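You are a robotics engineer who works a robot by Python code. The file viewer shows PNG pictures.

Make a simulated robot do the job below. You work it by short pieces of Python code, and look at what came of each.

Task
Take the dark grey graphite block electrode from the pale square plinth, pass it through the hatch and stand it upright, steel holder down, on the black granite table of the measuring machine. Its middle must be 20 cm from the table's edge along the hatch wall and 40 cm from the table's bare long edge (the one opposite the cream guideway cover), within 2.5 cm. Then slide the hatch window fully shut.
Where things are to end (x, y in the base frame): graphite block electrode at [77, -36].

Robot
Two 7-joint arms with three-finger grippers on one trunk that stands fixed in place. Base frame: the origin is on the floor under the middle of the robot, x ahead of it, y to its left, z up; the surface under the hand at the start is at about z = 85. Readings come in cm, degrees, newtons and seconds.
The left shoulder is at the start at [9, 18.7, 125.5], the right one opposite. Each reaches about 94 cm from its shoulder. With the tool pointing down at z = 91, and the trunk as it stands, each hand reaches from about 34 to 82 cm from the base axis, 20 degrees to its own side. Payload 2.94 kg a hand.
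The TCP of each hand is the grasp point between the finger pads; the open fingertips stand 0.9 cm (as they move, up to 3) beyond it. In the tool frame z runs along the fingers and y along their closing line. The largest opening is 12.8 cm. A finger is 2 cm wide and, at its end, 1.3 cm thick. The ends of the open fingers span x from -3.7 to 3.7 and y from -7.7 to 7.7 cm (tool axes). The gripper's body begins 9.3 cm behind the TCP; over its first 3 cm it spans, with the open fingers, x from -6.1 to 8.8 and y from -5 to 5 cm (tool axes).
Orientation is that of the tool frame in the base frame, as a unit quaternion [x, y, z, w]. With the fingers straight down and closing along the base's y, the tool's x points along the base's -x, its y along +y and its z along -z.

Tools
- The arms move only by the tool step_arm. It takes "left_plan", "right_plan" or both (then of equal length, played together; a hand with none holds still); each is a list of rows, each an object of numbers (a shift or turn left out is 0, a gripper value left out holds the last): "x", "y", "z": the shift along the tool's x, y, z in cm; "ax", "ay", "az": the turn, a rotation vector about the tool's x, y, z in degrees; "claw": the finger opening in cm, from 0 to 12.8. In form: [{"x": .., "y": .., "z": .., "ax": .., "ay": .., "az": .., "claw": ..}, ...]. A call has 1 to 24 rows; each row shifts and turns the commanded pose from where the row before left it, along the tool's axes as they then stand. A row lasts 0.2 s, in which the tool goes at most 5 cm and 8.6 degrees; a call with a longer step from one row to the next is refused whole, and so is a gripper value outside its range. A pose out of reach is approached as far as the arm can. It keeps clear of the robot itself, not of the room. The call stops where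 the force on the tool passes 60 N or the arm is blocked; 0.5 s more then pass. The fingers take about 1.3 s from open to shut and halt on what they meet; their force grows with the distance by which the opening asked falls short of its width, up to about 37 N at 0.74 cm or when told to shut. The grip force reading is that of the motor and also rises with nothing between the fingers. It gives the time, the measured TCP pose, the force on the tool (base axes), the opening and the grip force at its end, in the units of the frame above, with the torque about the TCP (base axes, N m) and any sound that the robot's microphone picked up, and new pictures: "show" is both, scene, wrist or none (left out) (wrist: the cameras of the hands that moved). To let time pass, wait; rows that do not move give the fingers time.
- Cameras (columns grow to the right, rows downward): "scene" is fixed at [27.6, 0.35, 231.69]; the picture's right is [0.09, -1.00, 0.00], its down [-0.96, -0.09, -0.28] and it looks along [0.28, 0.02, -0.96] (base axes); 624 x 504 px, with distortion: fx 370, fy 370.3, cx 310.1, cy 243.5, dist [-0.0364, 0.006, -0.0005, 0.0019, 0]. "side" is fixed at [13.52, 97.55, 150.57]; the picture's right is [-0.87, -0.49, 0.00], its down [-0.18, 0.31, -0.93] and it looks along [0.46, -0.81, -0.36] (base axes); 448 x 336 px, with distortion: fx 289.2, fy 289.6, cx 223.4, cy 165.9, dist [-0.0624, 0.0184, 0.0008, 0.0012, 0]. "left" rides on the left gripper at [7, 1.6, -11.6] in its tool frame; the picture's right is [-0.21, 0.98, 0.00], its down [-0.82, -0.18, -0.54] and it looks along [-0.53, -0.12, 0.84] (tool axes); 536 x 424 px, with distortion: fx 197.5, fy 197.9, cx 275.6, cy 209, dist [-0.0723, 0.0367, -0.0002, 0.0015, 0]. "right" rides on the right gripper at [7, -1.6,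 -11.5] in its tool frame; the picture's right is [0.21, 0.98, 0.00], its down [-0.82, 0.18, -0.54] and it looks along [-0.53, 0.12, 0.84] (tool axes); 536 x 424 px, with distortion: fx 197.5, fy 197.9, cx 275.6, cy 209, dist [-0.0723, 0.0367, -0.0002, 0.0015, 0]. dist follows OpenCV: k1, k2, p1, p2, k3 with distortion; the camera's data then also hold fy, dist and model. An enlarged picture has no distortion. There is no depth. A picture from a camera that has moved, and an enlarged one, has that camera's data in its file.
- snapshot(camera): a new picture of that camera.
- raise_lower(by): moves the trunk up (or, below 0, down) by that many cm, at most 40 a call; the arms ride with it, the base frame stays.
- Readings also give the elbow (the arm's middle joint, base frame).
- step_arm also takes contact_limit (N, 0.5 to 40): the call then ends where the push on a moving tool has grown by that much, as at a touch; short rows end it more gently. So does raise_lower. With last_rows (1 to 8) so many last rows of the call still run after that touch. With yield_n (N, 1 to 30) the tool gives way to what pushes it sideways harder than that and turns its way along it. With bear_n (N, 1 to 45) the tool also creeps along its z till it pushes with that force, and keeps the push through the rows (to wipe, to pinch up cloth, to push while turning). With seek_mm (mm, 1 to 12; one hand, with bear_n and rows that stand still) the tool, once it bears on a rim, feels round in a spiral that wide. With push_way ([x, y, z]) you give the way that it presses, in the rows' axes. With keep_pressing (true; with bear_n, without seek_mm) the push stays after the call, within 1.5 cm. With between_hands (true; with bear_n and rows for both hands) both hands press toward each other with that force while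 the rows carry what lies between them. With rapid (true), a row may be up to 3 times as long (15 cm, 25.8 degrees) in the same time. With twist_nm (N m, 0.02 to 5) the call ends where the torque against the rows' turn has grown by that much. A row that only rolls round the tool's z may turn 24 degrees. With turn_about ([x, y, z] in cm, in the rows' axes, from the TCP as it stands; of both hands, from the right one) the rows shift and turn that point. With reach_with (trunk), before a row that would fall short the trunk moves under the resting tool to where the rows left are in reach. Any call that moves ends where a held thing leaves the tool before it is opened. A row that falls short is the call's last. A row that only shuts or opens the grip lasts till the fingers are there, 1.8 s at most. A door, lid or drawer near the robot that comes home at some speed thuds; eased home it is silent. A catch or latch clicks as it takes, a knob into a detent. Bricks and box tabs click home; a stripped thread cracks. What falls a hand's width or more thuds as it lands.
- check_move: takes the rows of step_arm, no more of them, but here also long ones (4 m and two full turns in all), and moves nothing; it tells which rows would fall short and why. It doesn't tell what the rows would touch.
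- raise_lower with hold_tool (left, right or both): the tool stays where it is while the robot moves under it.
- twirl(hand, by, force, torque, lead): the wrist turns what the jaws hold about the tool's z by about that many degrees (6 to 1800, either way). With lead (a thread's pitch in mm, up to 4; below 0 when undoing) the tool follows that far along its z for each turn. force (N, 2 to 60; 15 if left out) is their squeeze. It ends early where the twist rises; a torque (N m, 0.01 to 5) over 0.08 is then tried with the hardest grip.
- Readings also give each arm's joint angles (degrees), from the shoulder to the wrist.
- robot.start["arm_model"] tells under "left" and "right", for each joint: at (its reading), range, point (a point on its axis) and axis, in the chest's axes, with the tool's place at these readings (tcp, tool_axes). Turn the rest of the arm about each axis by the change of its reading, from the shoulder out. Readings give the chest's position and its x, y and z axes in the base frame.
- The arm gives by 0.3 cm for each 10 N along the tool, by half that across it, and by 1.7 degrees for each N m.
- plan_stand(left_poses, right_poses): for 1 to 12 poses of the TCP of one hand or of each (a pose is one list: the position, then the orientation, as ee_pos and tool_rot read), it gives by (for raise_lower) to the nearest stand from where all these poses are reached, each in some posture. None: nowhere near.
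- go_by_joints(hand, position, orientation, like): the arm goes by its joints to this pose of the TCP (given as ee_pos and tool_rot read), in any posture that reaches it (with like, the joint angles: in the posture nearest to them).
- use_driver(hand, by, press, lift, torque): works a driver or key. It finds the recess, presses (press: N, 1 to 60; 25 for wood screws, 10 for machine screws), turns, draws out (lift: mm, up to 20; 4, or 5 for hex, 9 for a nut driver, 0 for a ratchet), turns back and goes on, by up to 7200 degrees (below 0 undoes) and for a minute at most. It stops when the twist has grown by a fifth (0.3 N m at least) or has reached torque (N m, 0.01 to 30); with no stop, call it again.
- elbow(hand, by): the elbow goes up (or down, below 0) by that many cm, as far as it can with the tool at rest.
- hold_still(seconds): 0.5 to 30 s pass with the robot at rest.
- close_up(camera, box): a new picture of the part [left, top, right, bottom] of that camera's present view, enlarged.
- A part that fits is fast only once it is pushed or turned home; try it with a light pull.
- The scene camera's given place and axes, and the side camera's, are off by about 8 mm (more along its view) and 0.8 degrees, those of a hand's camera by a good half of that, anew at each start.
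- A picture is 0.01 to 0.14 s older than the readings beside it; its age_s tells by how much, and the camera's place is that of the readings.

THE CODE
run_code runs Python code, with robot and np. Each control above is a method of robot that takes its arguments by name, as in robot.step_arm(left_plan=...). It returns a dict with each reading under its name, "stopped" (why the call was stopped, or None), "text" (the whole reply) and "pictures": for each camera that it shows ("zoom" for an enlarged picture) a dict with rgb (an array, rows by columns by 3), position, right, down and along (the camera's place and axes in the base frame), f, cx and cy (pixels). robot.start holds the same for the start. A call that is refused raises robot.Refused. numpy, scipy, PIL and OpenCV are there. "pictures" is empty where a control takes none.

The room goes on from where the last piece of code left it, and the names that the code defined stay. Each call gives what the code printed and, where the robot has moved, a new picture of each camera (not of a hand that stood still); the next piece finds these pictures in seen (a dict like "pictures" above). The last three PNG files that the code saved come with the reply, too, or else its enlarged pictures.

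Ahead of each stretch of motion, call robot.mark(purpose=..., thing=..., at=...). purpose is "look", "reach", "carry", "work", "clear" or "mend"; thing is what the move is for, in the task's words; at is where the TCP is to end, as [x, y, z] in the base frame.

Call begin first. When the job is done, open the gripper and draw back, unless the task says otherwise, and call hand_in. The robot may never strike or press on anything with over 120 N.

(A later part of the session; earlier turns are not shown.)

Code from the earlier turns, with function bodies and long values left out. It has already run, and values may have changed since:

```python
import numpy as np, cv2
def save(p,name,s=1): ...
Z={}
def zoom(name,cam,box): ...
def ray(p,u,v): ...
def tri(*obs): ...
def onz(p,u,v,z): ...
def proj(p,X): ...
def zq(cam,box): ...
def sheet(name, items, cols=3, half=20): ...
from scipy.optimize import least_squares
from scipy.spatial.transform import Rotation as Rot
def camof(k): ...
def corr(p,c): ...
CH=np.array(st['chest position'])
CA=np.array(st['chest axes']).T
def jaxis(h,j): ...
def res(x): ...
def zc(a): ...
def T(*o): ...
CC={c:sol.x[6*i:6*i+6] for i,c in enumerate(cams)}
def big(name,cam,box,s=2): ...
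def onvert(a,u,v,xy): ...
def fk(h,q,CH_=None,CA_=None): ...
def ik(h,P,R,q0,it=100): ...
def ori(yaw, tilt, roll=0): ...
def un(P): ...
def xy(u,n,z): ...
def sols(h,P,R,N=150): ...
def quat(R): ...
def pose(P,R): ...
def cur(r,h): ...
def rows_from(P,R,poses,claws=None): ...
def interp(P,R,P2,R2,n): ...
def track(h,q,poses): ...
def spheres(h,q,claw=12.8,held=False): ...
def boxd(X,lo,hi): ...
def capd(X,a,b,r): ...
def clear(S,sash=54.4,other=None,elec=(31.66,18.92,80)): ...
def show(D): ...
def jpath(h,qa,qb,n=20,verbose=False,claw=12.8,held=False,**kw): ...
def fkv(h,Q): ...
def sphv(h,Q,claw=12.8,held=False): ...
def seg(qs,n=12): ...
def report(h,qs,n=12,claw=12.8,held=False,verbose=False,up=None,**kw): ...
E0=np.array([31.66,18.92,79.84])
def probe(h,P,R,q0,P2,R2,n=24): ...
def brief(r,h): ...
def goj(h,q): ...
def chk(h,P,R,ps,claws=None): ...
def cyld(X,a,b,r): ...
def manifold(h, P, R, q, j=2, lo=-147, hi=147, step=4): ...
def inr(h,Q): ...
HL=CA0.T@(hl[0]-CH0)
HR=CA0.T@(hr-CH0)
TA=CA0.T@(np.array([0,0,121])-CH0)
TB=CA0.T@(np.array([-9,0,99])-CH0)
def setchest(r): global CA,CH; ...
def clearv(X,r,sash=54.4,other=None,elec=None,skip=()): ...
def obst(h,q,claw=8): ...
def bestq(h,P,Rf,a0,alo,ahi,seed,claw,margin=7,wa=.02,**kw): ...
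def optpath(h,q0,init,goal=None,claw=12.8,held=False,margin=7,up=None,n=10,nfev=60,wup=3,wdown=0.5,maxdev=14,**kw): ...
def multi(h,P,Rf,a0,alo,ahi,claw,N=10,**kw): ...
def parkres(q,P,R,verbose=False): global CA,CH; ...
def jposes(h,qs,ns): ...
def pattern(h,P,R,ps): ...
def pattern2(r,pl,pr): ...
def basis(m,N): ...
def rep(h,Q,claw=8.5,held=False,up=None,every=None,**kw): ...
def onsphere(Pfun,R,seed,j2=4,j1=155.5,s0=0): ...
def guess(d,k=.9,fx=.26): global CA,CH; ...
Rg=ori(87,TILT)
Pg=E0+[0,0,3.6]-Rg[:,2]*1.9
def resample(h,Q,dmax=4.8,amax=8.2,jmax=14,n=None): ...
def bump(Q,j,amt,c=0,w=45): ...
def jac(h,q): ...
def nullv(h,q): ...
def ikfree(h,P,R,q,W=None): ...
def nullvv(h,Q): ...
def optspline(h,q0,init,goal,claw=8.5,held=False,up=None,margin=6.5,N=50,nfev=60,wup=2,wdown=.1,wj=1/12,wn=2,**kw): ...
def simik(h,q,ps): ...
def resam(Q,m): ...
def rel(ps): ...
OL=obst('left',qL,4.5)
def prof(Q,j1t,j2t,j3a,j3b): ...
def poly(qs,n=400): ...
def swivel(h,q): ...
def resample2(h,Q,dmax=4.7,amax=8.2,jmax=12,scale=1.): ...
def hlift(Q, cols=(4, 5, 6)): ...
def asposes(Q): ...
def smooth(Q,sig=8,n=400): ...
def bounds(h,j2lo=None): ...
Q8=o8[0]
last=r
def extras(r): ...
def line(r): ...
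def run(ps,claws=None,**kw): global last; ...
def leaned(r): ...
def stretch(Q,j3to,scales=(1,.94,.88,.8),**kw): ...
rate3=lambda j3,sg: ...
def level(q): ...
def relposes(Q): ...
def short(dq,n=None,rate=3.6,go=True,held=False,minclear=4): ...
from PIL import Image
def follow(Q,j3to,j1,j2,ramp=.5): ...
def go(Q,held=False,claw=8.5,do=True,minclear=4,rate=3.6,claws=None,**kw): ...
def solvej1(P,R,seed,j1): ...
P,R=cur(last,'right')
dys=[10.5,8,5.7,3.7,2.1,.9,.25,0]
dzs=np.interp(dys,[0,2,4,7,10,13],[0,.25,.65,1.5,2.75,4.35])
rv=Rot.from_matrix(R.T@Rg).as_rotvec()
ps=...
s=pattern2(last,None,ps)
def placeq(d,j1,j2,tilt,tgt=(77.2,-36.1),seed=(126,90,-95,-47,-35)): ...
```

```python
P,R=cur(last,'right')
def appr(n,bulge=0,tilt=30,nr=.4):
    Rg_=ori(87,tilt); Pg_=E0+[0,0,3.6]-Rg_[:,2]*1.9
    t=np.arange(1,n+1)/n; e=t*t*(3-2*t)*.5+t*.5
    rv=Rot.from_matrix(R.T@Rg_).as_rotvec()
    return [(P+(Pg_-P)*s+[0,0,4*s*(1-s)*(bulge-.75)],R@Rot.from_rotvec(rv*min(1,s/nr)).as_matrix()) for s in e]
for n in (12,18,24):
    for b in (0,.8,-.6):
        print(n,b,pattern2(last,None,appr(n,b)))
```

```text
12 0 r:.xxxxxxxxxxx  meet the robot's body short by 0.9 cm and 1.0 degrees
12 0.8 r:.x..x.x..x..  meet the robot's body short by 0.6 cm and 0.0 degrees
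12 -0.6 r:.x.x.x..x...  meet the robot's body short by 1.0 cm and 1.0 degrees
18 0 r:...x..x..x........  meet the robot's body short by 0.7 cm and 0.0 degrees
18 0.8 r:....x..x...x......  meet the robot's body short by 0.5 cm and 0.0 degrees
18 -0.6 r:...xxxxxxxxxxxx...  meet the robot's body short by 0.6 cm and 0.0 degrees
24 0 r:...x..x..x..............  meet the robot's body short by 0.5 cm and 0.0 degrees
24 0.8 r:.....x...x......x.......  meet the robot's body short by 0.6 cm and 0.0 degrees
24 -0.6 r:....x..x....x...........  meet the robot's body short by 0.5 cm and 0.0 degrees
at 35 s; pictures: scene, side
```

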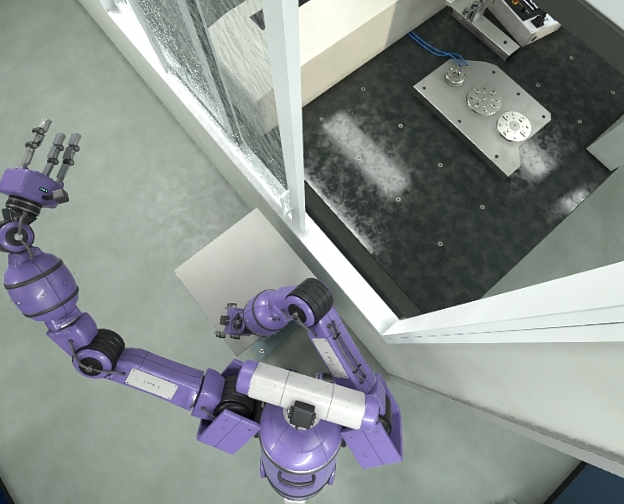

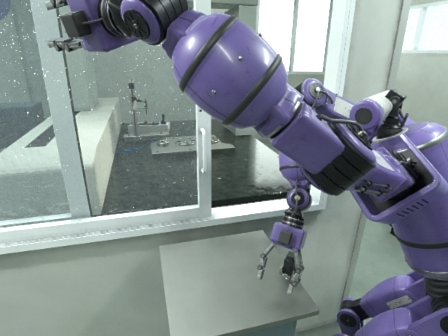

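```python
def j1eq(j2,j3,L=156.55): return L-.1*j2+2.3*np.cos(np.radians(j3))
q0=np.array(last['right_joint angles'])
qg,_=solvej1(Pg,Rg,[155,6.5,-136,128,-14,-27,145],154.6); print(qg.round(1),level(qg))
def boxsd(X,lo,hi):
    c=(np.array(lo)+hi)/2; h=(np.array(hi)-lo)/2; d=np.abs(X-c)-h
    return np.linalg.norm(np.maximum(d,0),axis=-1)+np.minimum(d.max(-1),0)
def handpts(claw=8.5):
    w=claw/2+.7
    L=[(x,y*w,z,1.0) for x,y in((2.7,1),(-2.7,1),(0,-1)) for z in(-6,-3.5,-1,1.6)]+[(x,y,-11.3,2) for x in(-4,0,4,6.8) for y in(-3,0,3)]
    return np.array(L)
def elecclear(P,R,claw=8.5):
    L=handpts(claw); X=P[:,None]+np.einsum('nij,kj->nki',R,L[:,:3]); Y=(X-E0)@Rot.from_euler('z',-3,degrees=True).as_matrix()
    d=np.minimum(boxsd(Y,[-2.9,-2.5,0],[2.5,2.5,5.3]),boxsd(Y,[-1.65,-1.65,0],[1.65,1.65,9.6]))-L[:,3]
    return d.min(1),(X[...,2]-L[:,3]).min(1)-E0[2]
def optloop(q0,qg,init,N=70,wn=6,nfev=200):
    m=len(init); B=basis(m+2,N)
    def C(x): return np.vstack([q0,x.reshape(m,7),qg])
    def f(x):
        Q=B@C(x); X,r,P,R=sphv('right',Q,8.5); D=clearv(X,r,other=OL,skip=('head','lintel','plinth')); de,dp=elecclear(P,R); t=np.linspace(0,1,N)
        res=[np.maximum(6-v.min(1),0)*2 for v in D.values()]
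        res+=[np.maximum(np.interp(t,[0,.7,.85,1],[2.5,2.5,1.0,1.0])-de,0)*8,np.maximum(np.interp(t,[0,.8,1],[3,3,1])-dp,0)*5]
        res+=[(Q[:,0]-np.maximum(j1eq(Q[:,1],Q[:,2],156.7),154.6))*1.0,np.maximum(Q[:,1]-6.5,0),np.maximum(1.5-Q[:,1],0)]
        res+=[(np.diff(Q,axis=0)/12).ravel(),(np.diff(P,axis=0)/3).ravel(),(np.diff(R,axis=0)*4).ravel(),(np.diff(P,2,axis=0)).ravel()]
        res.append((nullvv('right',(Q[1:]+Q[:-1])/2)*np.diff(Q,axis=0)).sum(1)*wn)
        return np.concatenate(res)
    s=least_squares(f,np.array(init).ravel(),max_nfev=nfev,x_scale=20); return basis(m+2,400)@C(s.x),s.cost
LP={}
for name,off in {'a':[0,0,0,0,0,-30,0],'b':[0,0,0,0,-30,0,-40],'c':[0,0,0,0,30,0,40],'d':[0,0,10,-20,0,-20,0],'e':[0,0,0,0,0,12,0]}.items():
    t=np.linspace(0,1,9)[1:-1,None]; init=q0+(qg-q0)*t+np.sin(np.pi*t)*np.array(off)
    Q,c=optloop(q0,qg,init); LP[name]=Q; P_,R_,_=fkv('right',Q); de,dp=elecclear(P_,R_)
    print(name,round(c,1),'drift',np.abs(np.cumsum((nullvv('right',(Q[1:]+Q[:-1])/2)*np.diff(Q,axis=0)).sum(1))).max().round(1),'de',de.min().round(1),'dp',dp.min().round(1),end=' '); rep('right',Q,other=OL,every=50)
```

```text
[ 154.6    6.6 -135.9  127.8  -12.2  -26.9  142.4] 156.90747789541655
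a 4.5 drift 0.1 de 1.0 dp 1.5 len 43.0 turn 136 {'plinth': (3.0, 14), 'other': (6.0, 6)}
    [ 155.    4. -120.  111.   41.  -15.   92.] [32. 31. 90.] [ 0.04  0.51 -0.86]  {'plinth': 6.2, 'other': 6.1}
    [ 155.    3. -122.  109.   50.  -27.  102.] [38. 29. 89.] [ 0.27  0.42 -0.87]  {'plinth': 5.0, 'other': 6.4}
    [ 155.    2. -122.  111.   49.  -43.  113.] [43. 27. 90.] [ 0.51  0.35 -0.79]  {'plinth': 5.5, 'other': 6.0}
    [ 155.    3. -124.  117.   37.  -58.  123.] [46. 24. 92.] [ 0.68  0.38 -0.63]  {'plinth': 7.3, 'other': 6.0}
    [ 155.    2. -128.  124.   21.  -72.  129.] [45. 23. 95.] [ 0.71  0.52 -0.47]  {'other': 6.0}
    [ 155.    2. -130.  131.    5.  -77.  132.] [40. 24. 96.] [ 0.58  0.7  -0.41]  {'other': 6.2}
    [ 155.    4. -132.  134.   -9.  -68.  134.] [34. 24. 94.] [ 0.35  0.8  -0.48]  {'other': 7.3}
    [ 155.    6. -134.  132.  -16.  -48.  137.] [31. 22. 90.] [ 0.14  0.72 -0.68]  {'plinth': 5.6}
    [ 155.    7. -136.  128.  -12.  -27.  142.] [32. 18. 85.] [ 0.03  0.5  -0.87]  {'plinth': 3.0}
b 6.7 drift 0.1 de 1.0 dp 1.5 len 43.0 turn 168 {'plinth': (2.7, 14), 'other': (5.9, 6)}
    [ 155.    4. -120.  111.   41.  -15.   92.] [32. 31. 90.] [ 0.04  0.51 -0.86]  {'plinth': 6.2, 'other': 6.1}
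    [ 155.    3. -124.  118.   26.  -50.   96.] [42. 28. 92.] [ 0.52  0.53 -0.67]  {'plinth': 6.0, 'other': 5.9}
    [ 155.    1. -132.  123.   -1.  -70.   96.] [43. 28. 96.] [ 0.55  0.75 -0.37]  {}
    [ 155.    4. -138.  122.  -26.  -65.   99.] [39. 29. 96.] [ 0.27  0.9  -0.36]  {}
    [ 155.    6. -136.  118.  -39.  -46.  111.] [36. 30. 94.] [ 0.04  0.86 -0.51]  {'plinth': 7.5}
    [ 155.    6. -130.  115.  -37.  -30.  123.] [34. 31. 92.] [-0.03  0.77 -0.64]  {'plinth': 6.5}
    [ 155.    6. -128.  116.  -29.  -20.  132.] [32. 30. 90.] [-0.06  0.66 -0.75]  {'plinth': 5.6}
    [ 155.    6. -131.  120.  -20.  -19.  138.] [31. 25. 87.] [-0.05  0.56 -0.83]  {'plinth': 3.7}
    [ 155.    7. -136.  128.  -12.  -27.  142.] [32. 18. 85.] [ 0.03  0.5  -0.87]  {'plinth': 3.0}
c 591.2 drift 1.8 de 0.8 dp 1.3 len 33.0 turn 265 {'plinth': (2.3, 14), 'head': (8.4, 1), 'torso': (8.3, 6), 'other': (5.0, 7)}
    [ 155.    4. -120.  111.   41.  -15.   92.] [32. 31. 90.] [ 0.04  0.51 -0.86]  {'plinth': 6.2, 'other': 6.1}
    [ 155.    7. -121.  111.   72.  -19.  119.] [35. 26. 89.] [ 0.1   0.35 -0.93]  {'plinth': 5.6, 'other': 7.4}
    [ 156.    3. -123.  110.   89.  -35.  145.] [38. 20. 86.] [ 0.26  0.05 -0.97]  {'plinth': 4.1, 'other': 6.7}
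    [ 157.    2. -125.  111.   90.  -39.  167.] [39. 16. 86.] [ 0.31 -0.05 -0.95]  {'plinth': 3.5, 'other': 6.6}
    [ 156.    9. -122.  119.   79.  -33.  175.] [36. 17. 88.] [ 0.22  0.11 -0.97]  {'plinth': 4.8, 'other': 6.8}
    [ 156.   13. -121.  128.   57.  -30.  172.] [32. 18. 89.] [ 0.16  0.29 -0.94]  {'plinth': 6.2, 'other': 5.4}
    [ 156.   10. -122.  133.   36.  -36.  164.] [30. 18. 89.] [ 0.19  0.37 -0.91]  {'plinth': 5.6, 'other': 5.2}
    [ 155.    3. -129.  135.   14.  -49.  153.] [31. 18. 87.] [ 0.3   0.49 -0.82]  {'plinth': 3.7, 'other': 5.7}
    [ 155.    7. -136.  128.  -12.  -27.  142.] [32. 18. 85.] [ 0.03  0.5  -0.87]  {'plinth': 3.0}
d 4.7 drift 0.1 de 1.0 dp 1.5 len 45.0 turn 141 {'plinth': (3.0, 14), 'other': (6.0, 6)}
    [ 155.    4. -120.  111.   41.  -15.   92.] [32. 31. 90.] [ 0.04  0.51 -0.86]  {'plinth': 6.2, 'other': 6.1}
    [ 155.    2. -121.  108.   51.  -30.  104.] [39. 30. 89.] [ 0.31  0.43 -0.85]  {'plinth': 5.6, 'other': 6.1}
    [ 155.    1. -122.  108.   49.  -45.  115.] [45. 28. 91.] [ 0.56  0.36 -0.75]  {'plinth': 6.6, 'other': 6.0}
    [ 155.    2. -124.  113.   37.  -59.  124.] [47. 27. 94.] [ 0.71  0.4  -0.58]  {'other': 6.0}
    [ 155.    2. -127.  119.   20.  -69.  130.] [46. 27. 96.] [ 0.71  0.55 -0.44]  {'other': 6.2}
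    [ 155.    2. -130.  126.    2.  -72.  132.] [41. 27. 96.] [ 0.56  0.73 -0.39]  {'other': 7.0}
    [ 155.    5. -132.  130.  -12.  -63.  134.] [35. 26. 94.] [ 0.31  0.82 -0.49]  {}
    [ 155.    6. -133.  130.  -17.  -46.  137.] [32. 23. 90.] [ 0.12  0.72 -0.68]  {'plinth': 5.5}
    [ 155.    7. -136.  128.  -12.  -27.  142.] [32. 18. 85.] [ 0.03  0.5  -0.87]  {'plinth': 3.0}
e 11.9 drift 0.3 de 0.8 dp 1.5 len 46.0 turn 212 {'plinth': (3.0, 14), 'other': (5.9, 6)}
    [ 155.    4. -120.  111.   41.  -15.   92.] [32. 31. 90.] [ 0.04  0.51 -0.86]  {'plinth': 6.2, 'other': 6.1}
    [ 155.    2. -124.  113.   27.  -39.   91.] [40. 30. 90.] [ 0.41  0.53 -0.74]  {'plinth': 4.5, 'other': 6.1}
    [ 155.    4. -127.  110.   14.  -31.   85.] [42. 31. 91.] [ 0.33  0.6  -0.73]  {'plinth': 5.2}
    [ 155.    6. -130.  103.   22.  -10.   89.] [44. 30. 90.] [ 0.16  0.53 -0.83]  {'plinth': 5.3}
    [ 155.    2. -133.   99.   39.  -10.  104.] [46. 29. 88.] [ 0.23  0.45 -0.86]  {'plinth': 4.1}
    [ 155.    2. -129.  101.   50.  -25.  117.] [47. 29. 89.] [ 0.4   0.39 -0.83]  {'plinth': 5.0}
    [ 155.    1. -126.  113.   38.  -52.  133.] [47. 25. 91.] [ 0.65  0.37 -0.66]  {'plinth': 6.5, 'other': 7.1}
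    [ 155.    2. -129.  130.    6.  -68.  141.] [39. 24. 94.] [ 0.52  0.68 -0.51]  {'other': 6.2}
    [ 155.    7. -136.  128.  -12.  -27.  142.] [32. 18. 85.] [ 0.03  0.5  -0.87]  {'plinth': 3.0}
at 35 s; pictures: none, as the robot has not moved
```

```python
Q=LP['a']; P_,R_,_=fkv('right',Q); de,dp=elecclear(P_,R_,10); print(de[::25].round(1),dp[::25].round(1))
k=int(np.argmax((np.linalg.norm(P_-Pg,axis=1)<4)&(np.arange(400)>300)))
psall=relposes(resample('right',Q,n=22)[1]); print(pattern2(last,None,psall))
ps=relposes(resample('right',Q[:k+1],n=19)[1]); s=pattern2(last,None,ps); print(s,Q[k].round(1))
if 'x' not in s:
    r=run(ps,[10]*len(ps)); big('g_side','side',[255,222,325,292],2)
```

```text
[4.3 3.8 3.3 2.9 2.8 2.7 2.5 2.5 2.7 3.  2.6 2.4 2.2 2.2 1.7 1.9] [5.6 5.  4.4 4.4 4.9 5.8 6.8 7.7 8.6 9.3 9.6 9.5 8.8 7.3 5.2 3. ]
r:......................
r:................... [ 154.6    6.5 -134.4  130.4  -15.2  -39.   139.2]
t 37.5 [44.28, 26.52, 90.7] [154.7, 2.7, -122.3, 111.7, 45.9, -47.4, 115.2] F [-0.1, 0.8, 0.1] w 10.06 | stop: stopped in row 9 (right hand): the arm was blocked (arm near the robot {"right joints allow a turn about the tool's z of": [0.0, -10.0], 'stops so far': 12}
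at 38 s; pictures: scene, right, side, g_side.png
```

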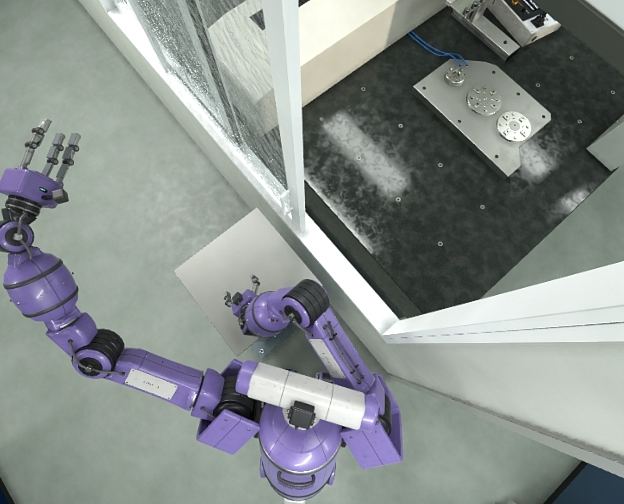

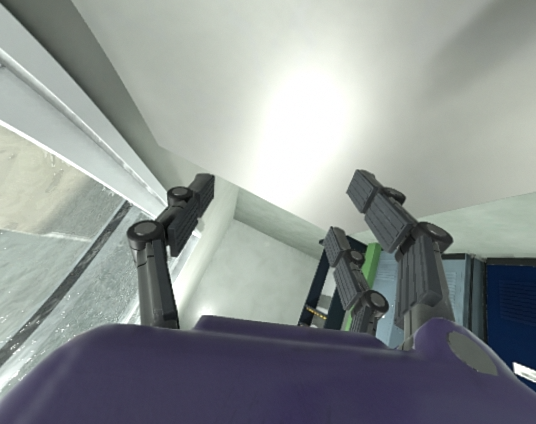

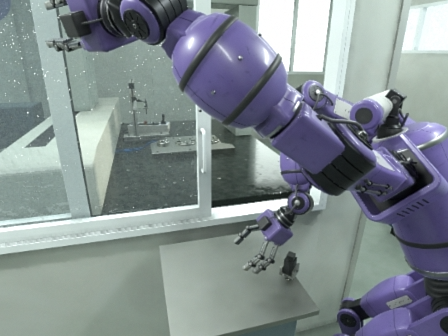

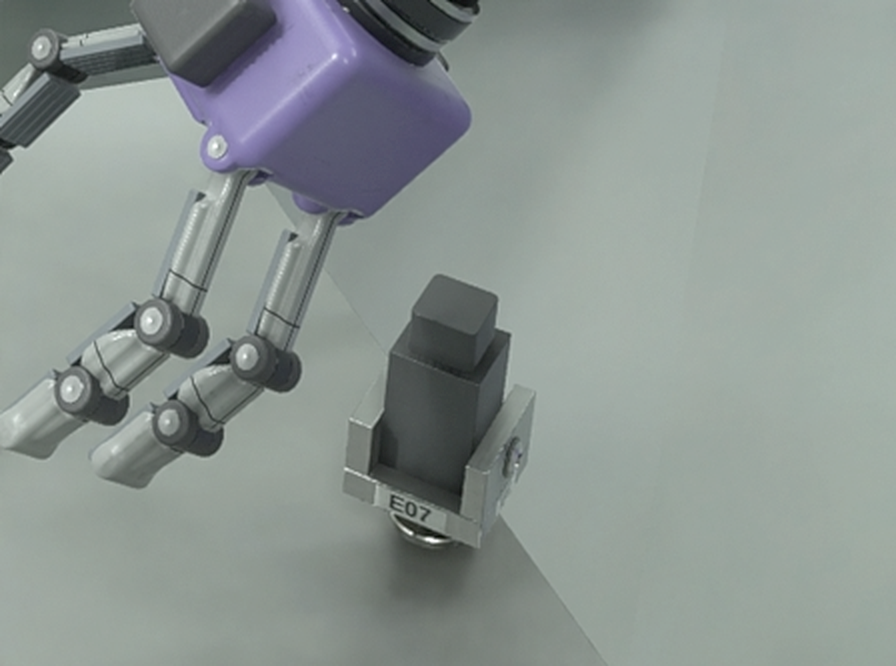

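```python
print(last['text'][-700:])
old=np.array(Image.open('/tmp/now_rsh.png')).astype(float)
r=robot.close_up(camera='scene',box=[310,345,420,475]); im=Image.fromarray(r['pictures']['zoom']['rgb']); im=im.resize((im.width*2,im.height*2),Image.LANCZOS); im.save('/tmp/now_rsh2.png')
new=np.array(im).astype(float)
Image.fromarray(np.stack([old.mean(2),new.mean(2),new.mean(2)],2).astype(np.uint8)).save('/tmp/diff.png')
big('h_side','side',[330,70,448,170],2)
```

```text
ft_elbow: [18.96, 51.38, 135.67]
right_ee_pos: [44.28, 26.52, 90.7]
right_tool_rot: [-0.438, 0.826, 0.024, 0.354]
right_contact_force: [-0.1, 0.8, 0.1]
right_ft_torque: [0.0, 0.02, -0.02]
right_width: 10.06
right_finger_force: 0.0
right_joint angles: [154.7, 2.7, -122.3, 111.7, 45.9, -47.4, 115.2]
right_elbow: [36.07, 1.81, 137.31]
right joints allow a turn about the tool's z of: [0.0, -10.0]
trunk travel left (down, up): [-41.1, 13.6]
chest position: [5.37, 0.04, 120.32]
chest axes: [[0.8827, -0.0002, -0.47], [0.0, 1.0, -0.0004], [0.47, 0.0003, 0.8827]]
stops so far: 12
stopped in row 9 (right hand): the arm was blocked (arm near the robot's body); the commanded pose is now the measured one
at 38 s; pictures: now_rsh2.png, diff.png, h_side.png
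```

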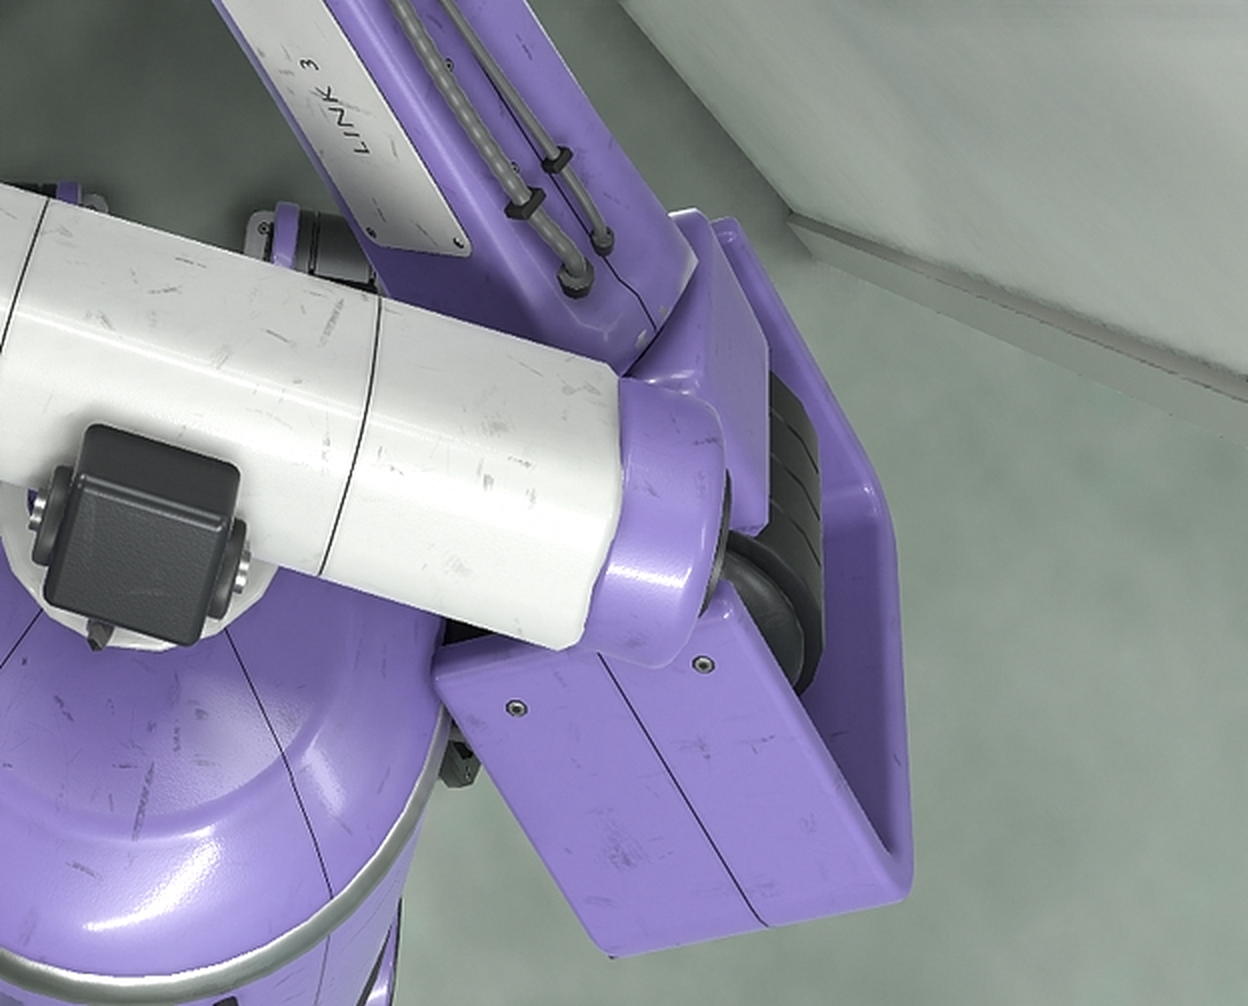

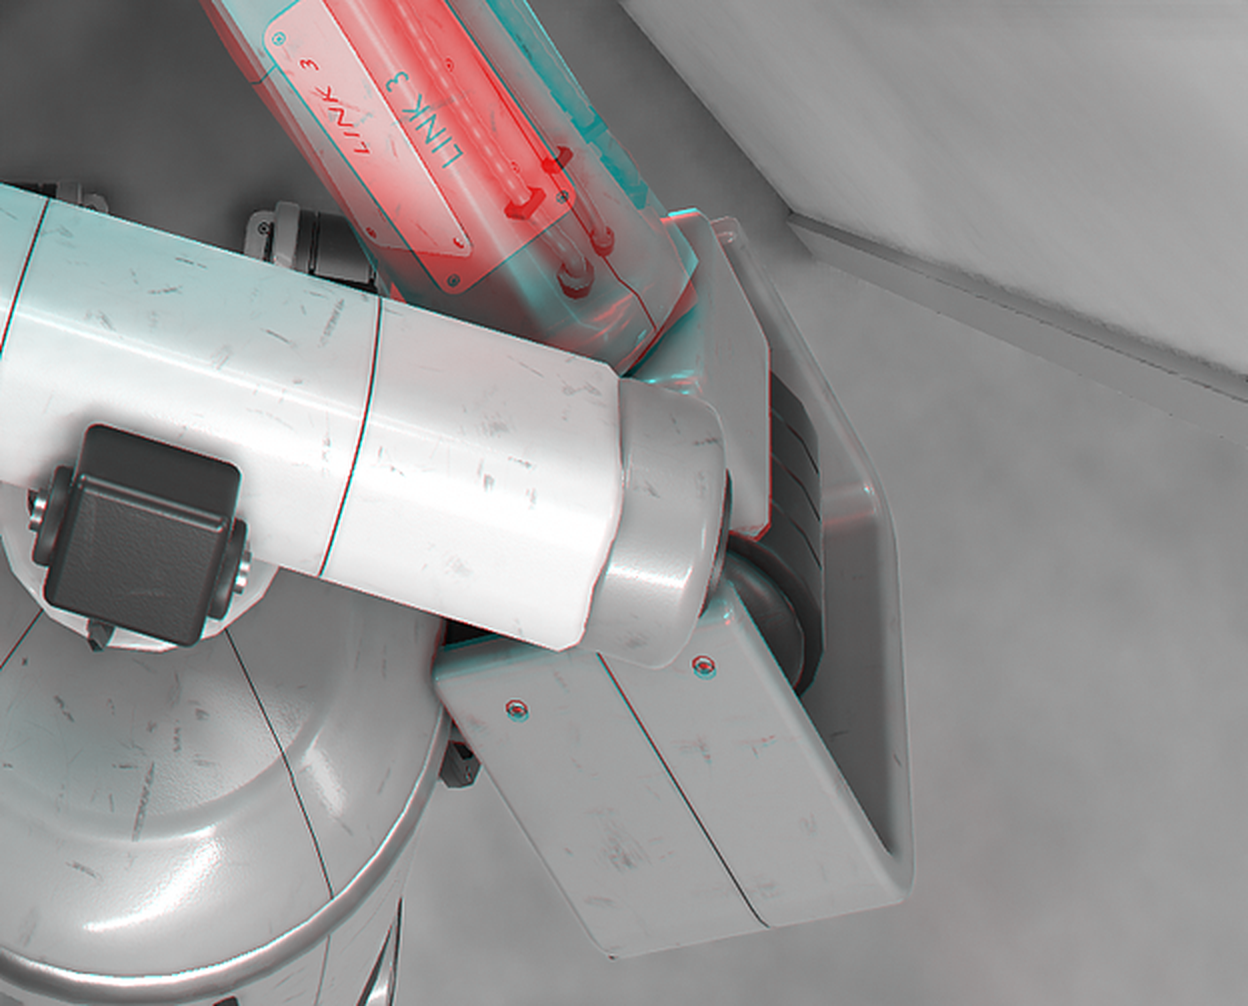

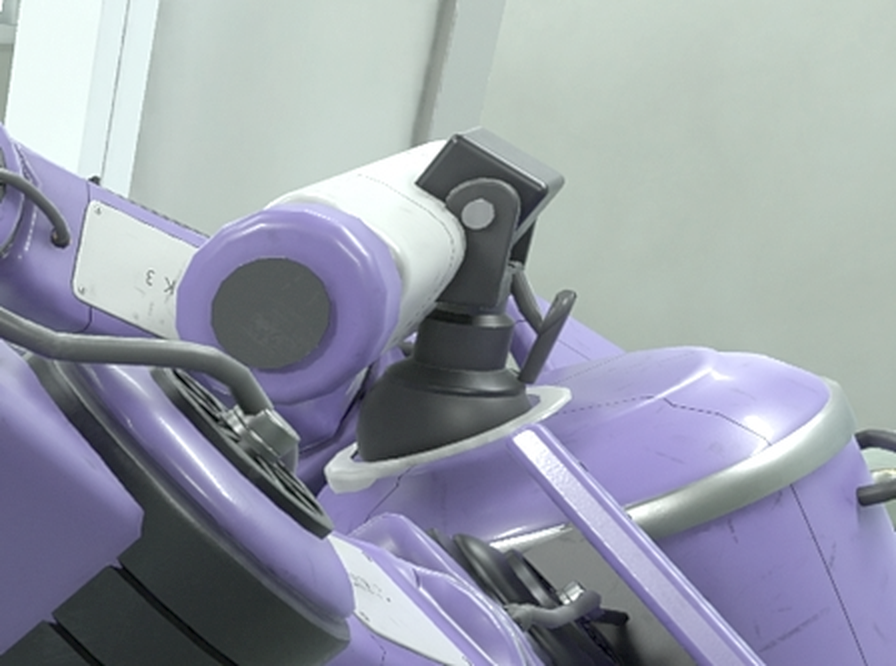

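```python
Qn=resample('right',LP['a'][:k+1],n=19)[1]
P,R=cur(last,'right')
for i,((p,r_),qq) in enumerate(zip(ps,Qn)):
    print(i+1,qq.round(2),np.linalg.norm(p-P).round(2),np.linalg.norm(Rot.from_matrix(r_@R.T).as_rotvec(degrees=True)).round(1))
print(simik('right',q0,ps).round(2)[:10])
res=robot.check_move(right_plan=rows_from(P,R,ps[7:])); print(res['text'])
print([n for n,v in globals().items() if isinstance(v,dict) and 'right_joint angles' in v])
```

```text
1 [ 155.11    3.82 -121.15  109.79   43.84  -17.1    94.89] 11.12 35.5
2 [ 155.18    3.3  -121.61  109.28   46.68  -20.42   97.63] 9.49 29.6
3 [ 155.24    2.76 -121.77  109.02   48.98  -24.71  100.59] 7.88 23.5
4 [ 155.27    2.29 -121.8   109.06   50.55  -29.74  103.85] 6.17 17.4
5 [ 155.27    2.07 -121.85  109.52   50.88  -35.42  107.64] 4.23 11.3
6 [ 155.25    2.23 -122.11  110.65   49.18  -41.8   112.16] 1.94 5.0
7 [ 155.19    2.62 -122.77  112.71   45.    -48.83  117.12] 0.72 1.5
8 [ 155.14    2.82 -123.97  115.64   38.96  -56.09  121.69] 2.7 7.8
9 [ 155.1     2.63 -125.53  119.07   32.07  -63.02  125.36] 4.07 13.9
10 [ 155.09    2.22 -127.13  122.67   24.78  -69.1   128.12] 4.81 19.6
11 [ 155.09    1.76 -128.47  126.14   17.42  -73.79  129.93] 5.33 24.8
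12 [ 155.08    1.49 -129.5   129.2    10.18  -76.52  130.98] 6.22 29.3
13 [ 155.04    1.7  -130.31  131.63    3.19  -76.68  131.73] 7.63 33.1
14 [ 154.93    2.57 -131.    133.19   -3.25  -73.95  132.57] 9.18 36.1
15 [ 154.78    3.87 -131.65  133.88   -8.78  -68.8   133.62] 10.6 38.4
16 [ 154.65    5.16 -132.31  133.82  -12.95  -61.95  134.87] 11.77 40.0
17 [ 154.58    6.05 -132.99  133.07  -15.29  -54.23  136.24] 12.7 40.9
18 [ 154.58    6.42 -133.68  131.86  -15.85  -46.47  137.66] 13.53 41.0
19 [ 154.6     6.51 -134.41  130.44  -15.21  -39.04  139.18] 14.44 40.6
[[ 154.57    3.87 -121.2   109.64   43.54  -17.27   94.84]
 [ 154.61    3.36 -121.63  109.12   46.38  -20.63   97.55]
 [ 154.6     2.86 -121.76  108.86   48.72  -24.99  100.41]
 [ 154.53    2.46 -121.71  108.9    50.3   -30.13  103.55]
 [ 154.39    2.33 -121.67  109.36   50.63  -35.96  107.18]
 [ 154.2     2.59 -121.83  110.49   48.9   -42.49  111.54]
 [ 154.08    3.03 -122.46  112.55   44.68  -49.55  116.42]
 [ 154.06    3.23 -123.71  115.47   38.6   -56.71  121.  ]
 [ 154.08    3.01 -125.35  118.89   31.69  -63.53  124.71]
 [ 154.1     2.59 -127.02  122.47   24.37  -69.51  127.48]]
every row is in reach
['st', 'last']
at 38 s; pictures: scene, side
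```

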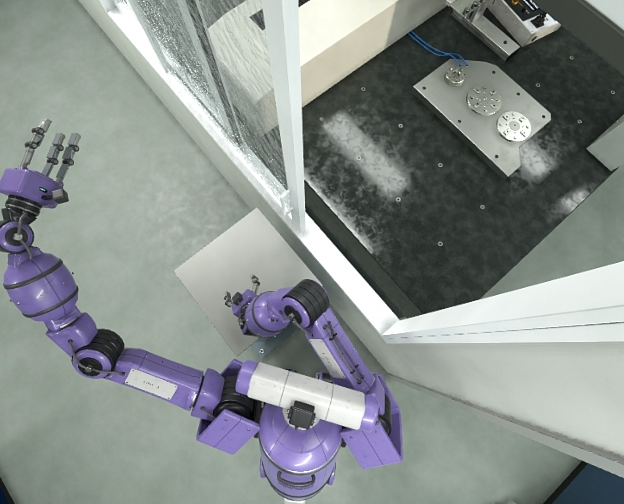

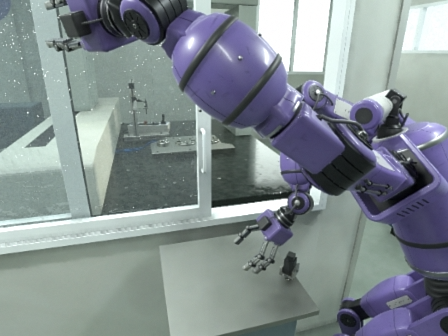

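```python
def ikd(P,R,q,w=30,lam=1e-3,h='right',it=60):
    q=np.array(q,float)
    for i in range(it):
        p,Rt,pts,axs=fk(h,q); e=np.r_[(P-p)/w,Rot.from_matrix(R@Rt.T).as_rotvec()]
        if np.linalg.norm(e)<1e-5: break
        J=np.vstack([np.cross(axs,p-pts).T/w,axs.T]); q=q+np.degrees(J.T@np.linalg.solve(J@J.T+lam*np.eye(6),e))
    return q
def simrows(q,poses,sub=1,**kw):
    P,R,_=fkv('right',q); P,R=P[0],R[0]; out=[]
    for P2,R2 in poses:
        for p,r_ in interp(P,R,P2,R2,sub): q=ikd(p,r_,q,**kw)
        out.append(q.copy()); P,R=P2,R2
    return np.array(out)
keep=last
cases=[]
for nm,qs,args,n,qend in (('J',[155.5,3.2,-62.1,57.6,15.4,-80.8,119.3],(-92,156.5,2.2,.5),9,[156.1,2.2,-91.9,65.9,-4.5,-77.9,104.1]),('K',[156.1,2.2,-91.9,65.9,-4.5,-77.9,104.1],(-130,156.5,3.0,.8),17,[155.0,4.2,-120.2,110.6,40.6,-15.2,92.3])):
    last=dict(keep); last['right_joint angles']=qs; W=follow(Q8,*args); cases.append((nm,np.array(qs),resample('right',W,n=n)[0],qend))
last=keep
cases.append(('L',q0,resample('right',LP['a'][:k+1],n=19)[0][:7],last['right_joint angles']))
for nm,qs,pp,qend in cases:
    print(nm,'meas',qend)
    for sub in (1,2,4):
        for kw in (dict(),dict(w=100,lam=2.5e-3)):
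            print('  ',sub,kw,simrows(qs,pp,sub,**kw)[-1].round(1))
```

```text
J meas [156.1, 2.2, -91.9, 65.9, -4.5, -77.9, 104.1]
   1 {} [156.5   2.2 -92.1  65.9  -4.  -77.8 104.4]
   1 {'w': 100, 'lam': 0.0025} [156.5   2.2 -92.1  65.9  -4.  -77.8 104.4]
   2 {} [156.5   2.2 -92.1  65.9  -3.9 -77.8 104.4]
   2 {'w': 100, 'lam': 0.0025} [156.5   2.2 -92.1  65.9  -3.9 -77.8 104.4]
   4 {} [156.5   2.2 -92.2  65.9  -3.9 -77.8 104.4]
   4 {'w': 100, 'lam': 0.0025} [156.5   2.2 -92.2  65.9  -3.9 -77.8 104.4]
K meas [155.0, 4.2, -120.2, 110.6, 40.6, -15.2, 92.3]
   1 {} [ 156.1    3.2 -121.   109.7   39.5  -13.7   94.4]
   1 {'w': 100, 'lam': 0.0025} [ 156.1    3.2 -121.   109.7   39.5  -13.7   94.5]
   2 {} [ 156.3    3.1 -121.1  109.7   38.9  -13.6   95.2]
   2 {'w': 100, 'lam': 0.0025} [ 156.3    3.1 -121.2  109.7   38.8  -13.6   95.3]
   4 {} [ 156.4    3.1 -121.2  109.7   38.5  -13.5   95.7]
   4 {'w': 100, 'lam': 0.0025} [ 156.4    3.1 -121.2  109.7   38.5  -13.5   95.7]
L meas [154.7, 2.7, -122.3, 111.7, 45.9, -47.4, 115.2]
   1 {} [ 154.7    2.9 -122.4  112.7   45.   -49.3  116.5]
   1 {'w': 100, 'lam': 0.0025} [ 154.8    2.9 -122.5  112.7   45.   -49.2  116.6]
   2 {} [ 154.9    2.8 -122.6  112.7   45.   -49.1  116.8]
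   2 {'w': 100, 'lam': 0.0025} [ 155.     2.8 -122.6  112.7   45.   -49.   116.8]
   4 {} [ 155.     2.7 -122.6  112.7   45.   -49.   116.9]
   4 {'w': 100, 'lam': 0.0025} [ 155.     2.7 -122.7  112.7   45.   -49.   116.9]
at 38 s; pictures: none, as the robot has not moved
```

```python
def optloop(q0,qg,init,j1f,N=70,wn=6,nfev=200,claw=10,j2r=(1.5,6.5)):
    m=len(init); B=basis(m+2,N); t=np.linspace(0,1,N)
    def C(x): return np.vstack([q0,x.reshape(m,7),qg])
    def f(x):
        Q=B@C(x); X,r,P,R=sphv('right',Q,claw); D=clearv(X,r,other=OL,skip=('head','lintel','plinth')); de,dp=elecclear(P,R,claw)
        res=[np.maximum(6-v.min(1),0)*2 for v in D.values()]
        res+=[np.maximum(np.interp(t,[0,.6,.8,1],[2.8,2.8,1.7,1.7])-de,0)*8,np.maximum(np.interp(t,[0,.8,1],[3,3,1])-dp,0)*5]
        res+=[(Q[:,0]-j1f(t))*1.5,np.maximum(Q[:,1]-j2r[1],0),np.maximum(j2r[0]-Q[:,1],0)]
        res+=[(np.diff(Q,axis=0)/12).ravel(),(np.diff(P,axis=0)/3).ravel(),(np.diff(R,axis=0)*4).ravel(),(np.diff(P,2,axis=0)).ravel()]
        res.append((nullvv('right',(Q[1:]+Q[:-1])/2)*np.diff(Q,axis=0)).sum(1)*wn)
        return np.concatenate(res)
    s=least_squares(f,np.array(init).ravel(),max_nfev=nfev,x_scale=20); return basis(m+2,400)@C(s.x),s.cost
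setchest(last); q1=np.array(last['right_joint angles'])
qg,_=solvej1(Pg,Rg,qg,156.3)
Q,c=optloop(q1,qg,LP['a'][np.linspace(115,399,8).astype(int)[1:-1]],lambda t:154.7+1.6*(1-(1-t)**2.5),j2r=(1.5,5))
print(c); rep('right',Q,other=OL)
P_,R_,_=fkv('right',Q); k=int(np.argmax((np.linalg.norm(P_-Pg,axis=1)<4)&(np.arange(400)>250)))
pp,Qn=resample('right',Q[:k+1],n=13); print(np.c_[Qn[:,:3],simrows(q1,pp)].round(1)); print([v.min().round(1) for v in elecclear(P_,R_,10)])
ps=relposes(Qn); s=pattern2(last,None,ps); print(s); QA=Q
if 'x' not in s:
    r=run(ps); big('g_side','side',[255,222,325,292],2)
```

```text
2.6127239294003974
len 32.0 turn 101 {'plinth': (3.0, 14), 'torso': (8.6, 5), 'other': (6.0, 6)}
[[ 155.     3.  -123.6  155.     3.  -123.6  114.8   40.1  -54.5  119.5]
 [ 155.2    2.8 -125.2  155.2    2.8 -125.3  118.2   33.8  -61.3  122.9]
 [ 155.4    2.4 -127.1  155.4    2.3 -127.1  121.8   27.1  -67.9  125.8]
 [ 155.6    1.9 -128.7  155.7    1.8 -128.7  125.7   19.9  -73.7  128. ]
 [ 155.7    1.6 -130.   155.9    1.4 -130.1  129.6   12.6  -78.4  129.8]
 [ 155.9    1.5 -131.1  156.1    1.3 -131.2  133.     5.3  -81.3  131.1]
 [ 156.     1.8 -131.9  156.2    1.6 -132.   135.5   -1.8  -81.8  132.1]
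 [ 156.1    2.4 -132.8  156.3    2.2 -132.9  137.    -8.5  -79.5  133.1]
 [ 156.2    3.2 -134.1  156.4    3.  -134.2  137.3  -14.3  -74.4  134.4]
 [ 156.2    4.  -135.6  156.4    3.8 -135.7  136.7  -18.9  -67.5  136.1]
 [ 156.3    4.6 -136.8  156.4    4.4 -136.9  135.6  -21.8  -59.8  138.1]
 [ 156.3    5.  -137.5  156.4    4.8 -137.6  134.2  -22.9  -52.   140.4]
 [ 156.3    5.  -137.7  156.5    4.8 -137.8  132.5  -22.4  -44.5  143. ]]
[np.float64(1.7), np.float64(1.5)]
r:.............
t 38.0 [44.26, 26.51, 90.71] [154.7, 2.7, -122.3, 111.7, 45.9, -47.3, 115.2] F [0.0, 0.0, 0.6] w 10.06 | stop: stopped in row 1 (right hand): the arm was blocked (arm near the robot {"right joints allow a turn about the tool's z of": [0.0, -10.0], 'stops so far': 13}
at 38 s; pictures: scene, side, g_side.png
```

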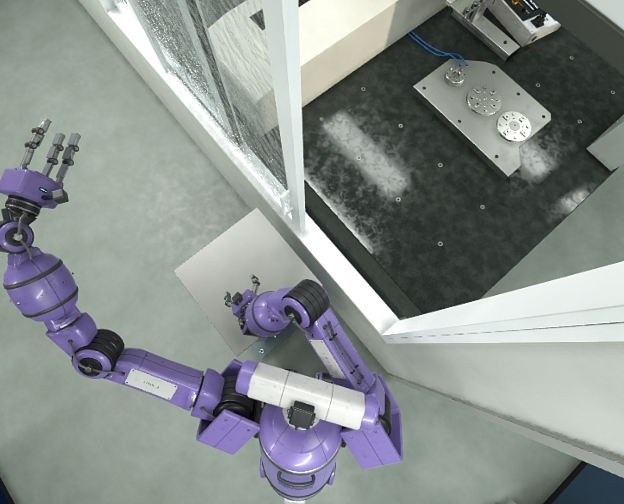

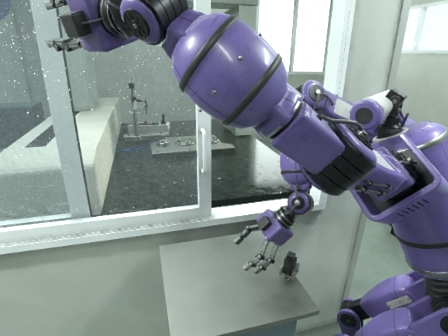

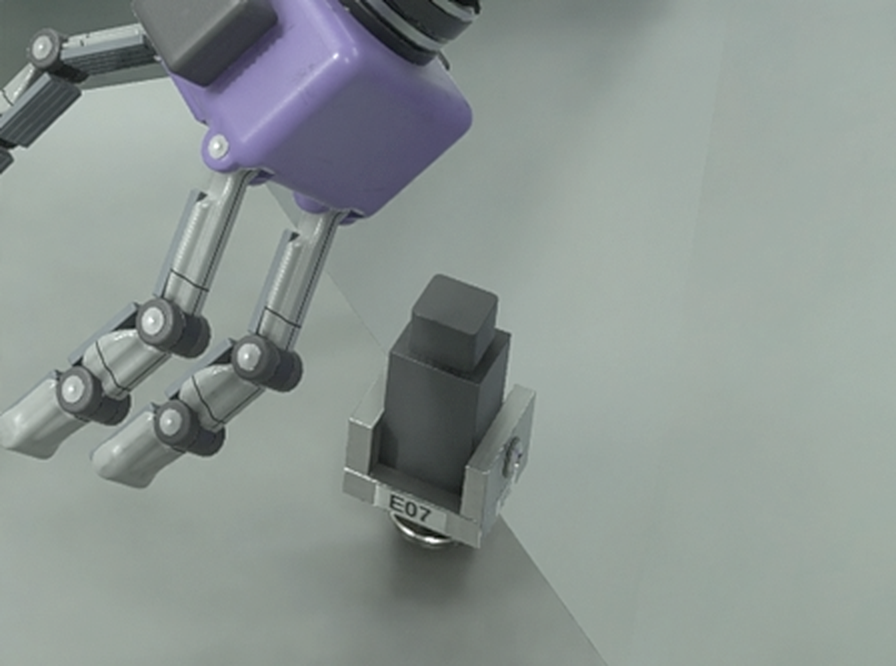

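```python
print({k:v['rgb'].shape[:2] for k,v in Z.items()})
print(HL,HR,CH+CA@HL,CH+CA@HR,TA,TB)
print(fk('right',np.array(last['right_joint angles']))[2].round(1)); print(fk('left',np.array(last['left_joint angles']))[2].round(1))
import os,glob
print([(os.path.basename(f)) for f in sorted(glob.glob('*.png')+glob.glob('/tmp/*.png'),key=os.path.getmtime)])
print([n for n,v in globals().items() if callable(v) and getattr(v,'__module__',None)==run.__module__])
big('m1_scene','scene',[310,345,420,455],2); big('m2_scene','scene',[170,345,280,455],2); big('m3_side','side',[330,110,448,228],2)
```

```text
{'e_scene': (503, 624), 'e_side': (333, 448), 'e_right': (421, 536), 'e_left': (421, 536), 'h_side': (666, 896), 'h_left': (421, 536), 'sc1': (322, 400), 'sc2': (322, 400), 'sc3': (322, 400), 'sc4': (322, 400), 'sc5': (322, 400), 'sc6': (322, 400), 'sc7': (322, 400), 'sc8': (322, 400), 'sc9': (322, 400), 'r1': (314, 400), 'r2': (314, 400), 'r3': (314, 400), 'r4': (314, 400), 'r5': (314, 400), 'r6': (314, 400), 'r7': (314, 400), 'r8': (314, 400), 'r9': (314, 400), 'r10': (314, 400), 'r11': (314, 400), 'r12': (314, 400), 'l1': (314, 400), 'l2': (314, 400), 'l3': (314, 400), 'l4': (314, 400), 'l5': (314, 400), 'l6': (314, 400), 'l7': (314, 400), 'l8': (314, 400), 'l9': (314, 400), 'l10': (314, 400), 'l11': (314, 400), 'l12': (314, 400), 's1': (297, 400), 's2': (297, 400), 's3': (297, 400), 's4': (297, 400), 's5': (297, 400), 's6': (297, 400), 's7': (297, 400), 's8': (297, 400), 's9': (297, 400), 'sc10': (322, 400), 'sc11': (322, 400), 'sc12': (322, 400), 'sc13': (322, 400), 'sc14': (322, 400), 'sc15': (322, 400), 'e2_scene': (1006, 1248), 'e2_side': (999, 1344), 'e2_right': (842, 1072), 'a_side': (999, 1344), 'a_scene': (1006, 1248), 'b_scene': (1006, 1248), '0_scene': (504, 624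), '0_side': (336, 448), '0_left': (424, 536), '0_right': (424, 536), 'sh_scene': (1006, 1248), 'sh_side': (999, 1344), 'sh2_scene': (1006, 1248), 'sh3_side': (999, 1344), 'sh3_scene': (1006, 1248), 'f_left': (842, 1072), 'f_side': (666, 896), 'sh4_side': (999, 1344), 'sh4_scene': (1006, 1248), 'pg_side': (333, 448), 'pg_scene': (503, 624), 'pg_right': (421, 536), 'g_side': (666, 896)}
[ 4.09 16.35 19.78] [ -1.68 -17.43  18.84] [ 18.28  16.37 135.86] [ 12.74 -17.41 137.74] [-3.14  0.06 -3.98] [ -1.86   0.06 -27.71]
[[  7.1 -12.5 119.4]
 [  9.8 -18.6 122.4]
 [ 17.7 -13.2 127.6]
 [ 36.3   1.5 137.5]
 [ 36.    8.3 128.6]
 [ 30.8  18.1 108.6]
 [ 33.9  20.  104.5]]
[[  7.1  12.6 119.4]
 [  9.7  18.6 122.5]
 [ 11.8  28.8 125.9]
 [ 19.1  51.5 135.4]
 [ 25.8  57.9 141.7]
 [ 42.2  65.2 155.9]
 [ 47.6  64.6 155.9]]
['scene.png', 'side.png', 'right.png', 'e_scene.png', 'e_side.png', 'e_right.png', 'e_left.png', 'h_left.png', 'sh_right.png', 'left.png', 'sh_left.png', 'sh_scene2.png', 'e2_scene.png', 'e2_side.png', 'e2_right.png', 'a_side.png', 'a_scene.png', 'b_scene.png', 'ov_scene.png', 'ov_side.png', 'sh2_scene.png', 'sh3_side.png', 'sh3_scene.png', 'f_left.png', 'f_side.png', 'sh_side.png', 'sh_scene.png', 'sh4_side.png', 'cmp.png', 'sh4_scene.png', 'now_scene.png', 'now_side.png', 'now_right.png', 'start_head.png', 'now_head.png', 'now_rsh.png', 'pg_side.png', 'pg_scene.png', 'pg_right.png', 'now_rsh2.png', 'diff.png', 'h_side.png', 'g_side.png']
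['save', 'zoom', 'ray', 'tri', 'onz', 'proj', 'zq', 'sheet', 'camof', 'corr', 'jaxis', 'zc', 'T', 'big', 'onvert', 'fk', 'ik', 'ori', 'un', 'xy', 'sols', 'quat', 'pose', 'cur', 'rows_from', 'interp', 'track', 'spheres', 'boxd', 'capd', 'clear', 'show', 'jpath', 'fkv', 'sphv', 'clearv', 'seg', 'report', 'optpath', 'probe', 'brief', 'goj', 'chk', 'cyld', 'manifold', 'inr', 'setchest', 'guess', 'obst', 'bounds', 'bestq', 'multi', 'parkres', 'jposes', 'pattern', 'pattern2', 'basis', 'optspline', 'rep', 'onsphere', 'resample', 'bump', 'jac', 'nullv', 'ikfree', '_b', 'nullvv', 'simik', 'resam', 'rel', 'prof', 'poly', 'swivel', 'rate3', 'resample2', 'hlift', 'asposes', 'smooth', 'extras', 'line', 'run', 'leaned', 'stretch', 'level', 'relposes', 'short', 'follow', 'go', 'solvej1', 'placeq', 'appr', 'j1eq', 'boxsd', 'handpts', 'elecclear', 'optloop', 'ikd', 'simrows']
at 38 s; pictures: m1_scene.png, m2_scene.png, m3_side.png
```

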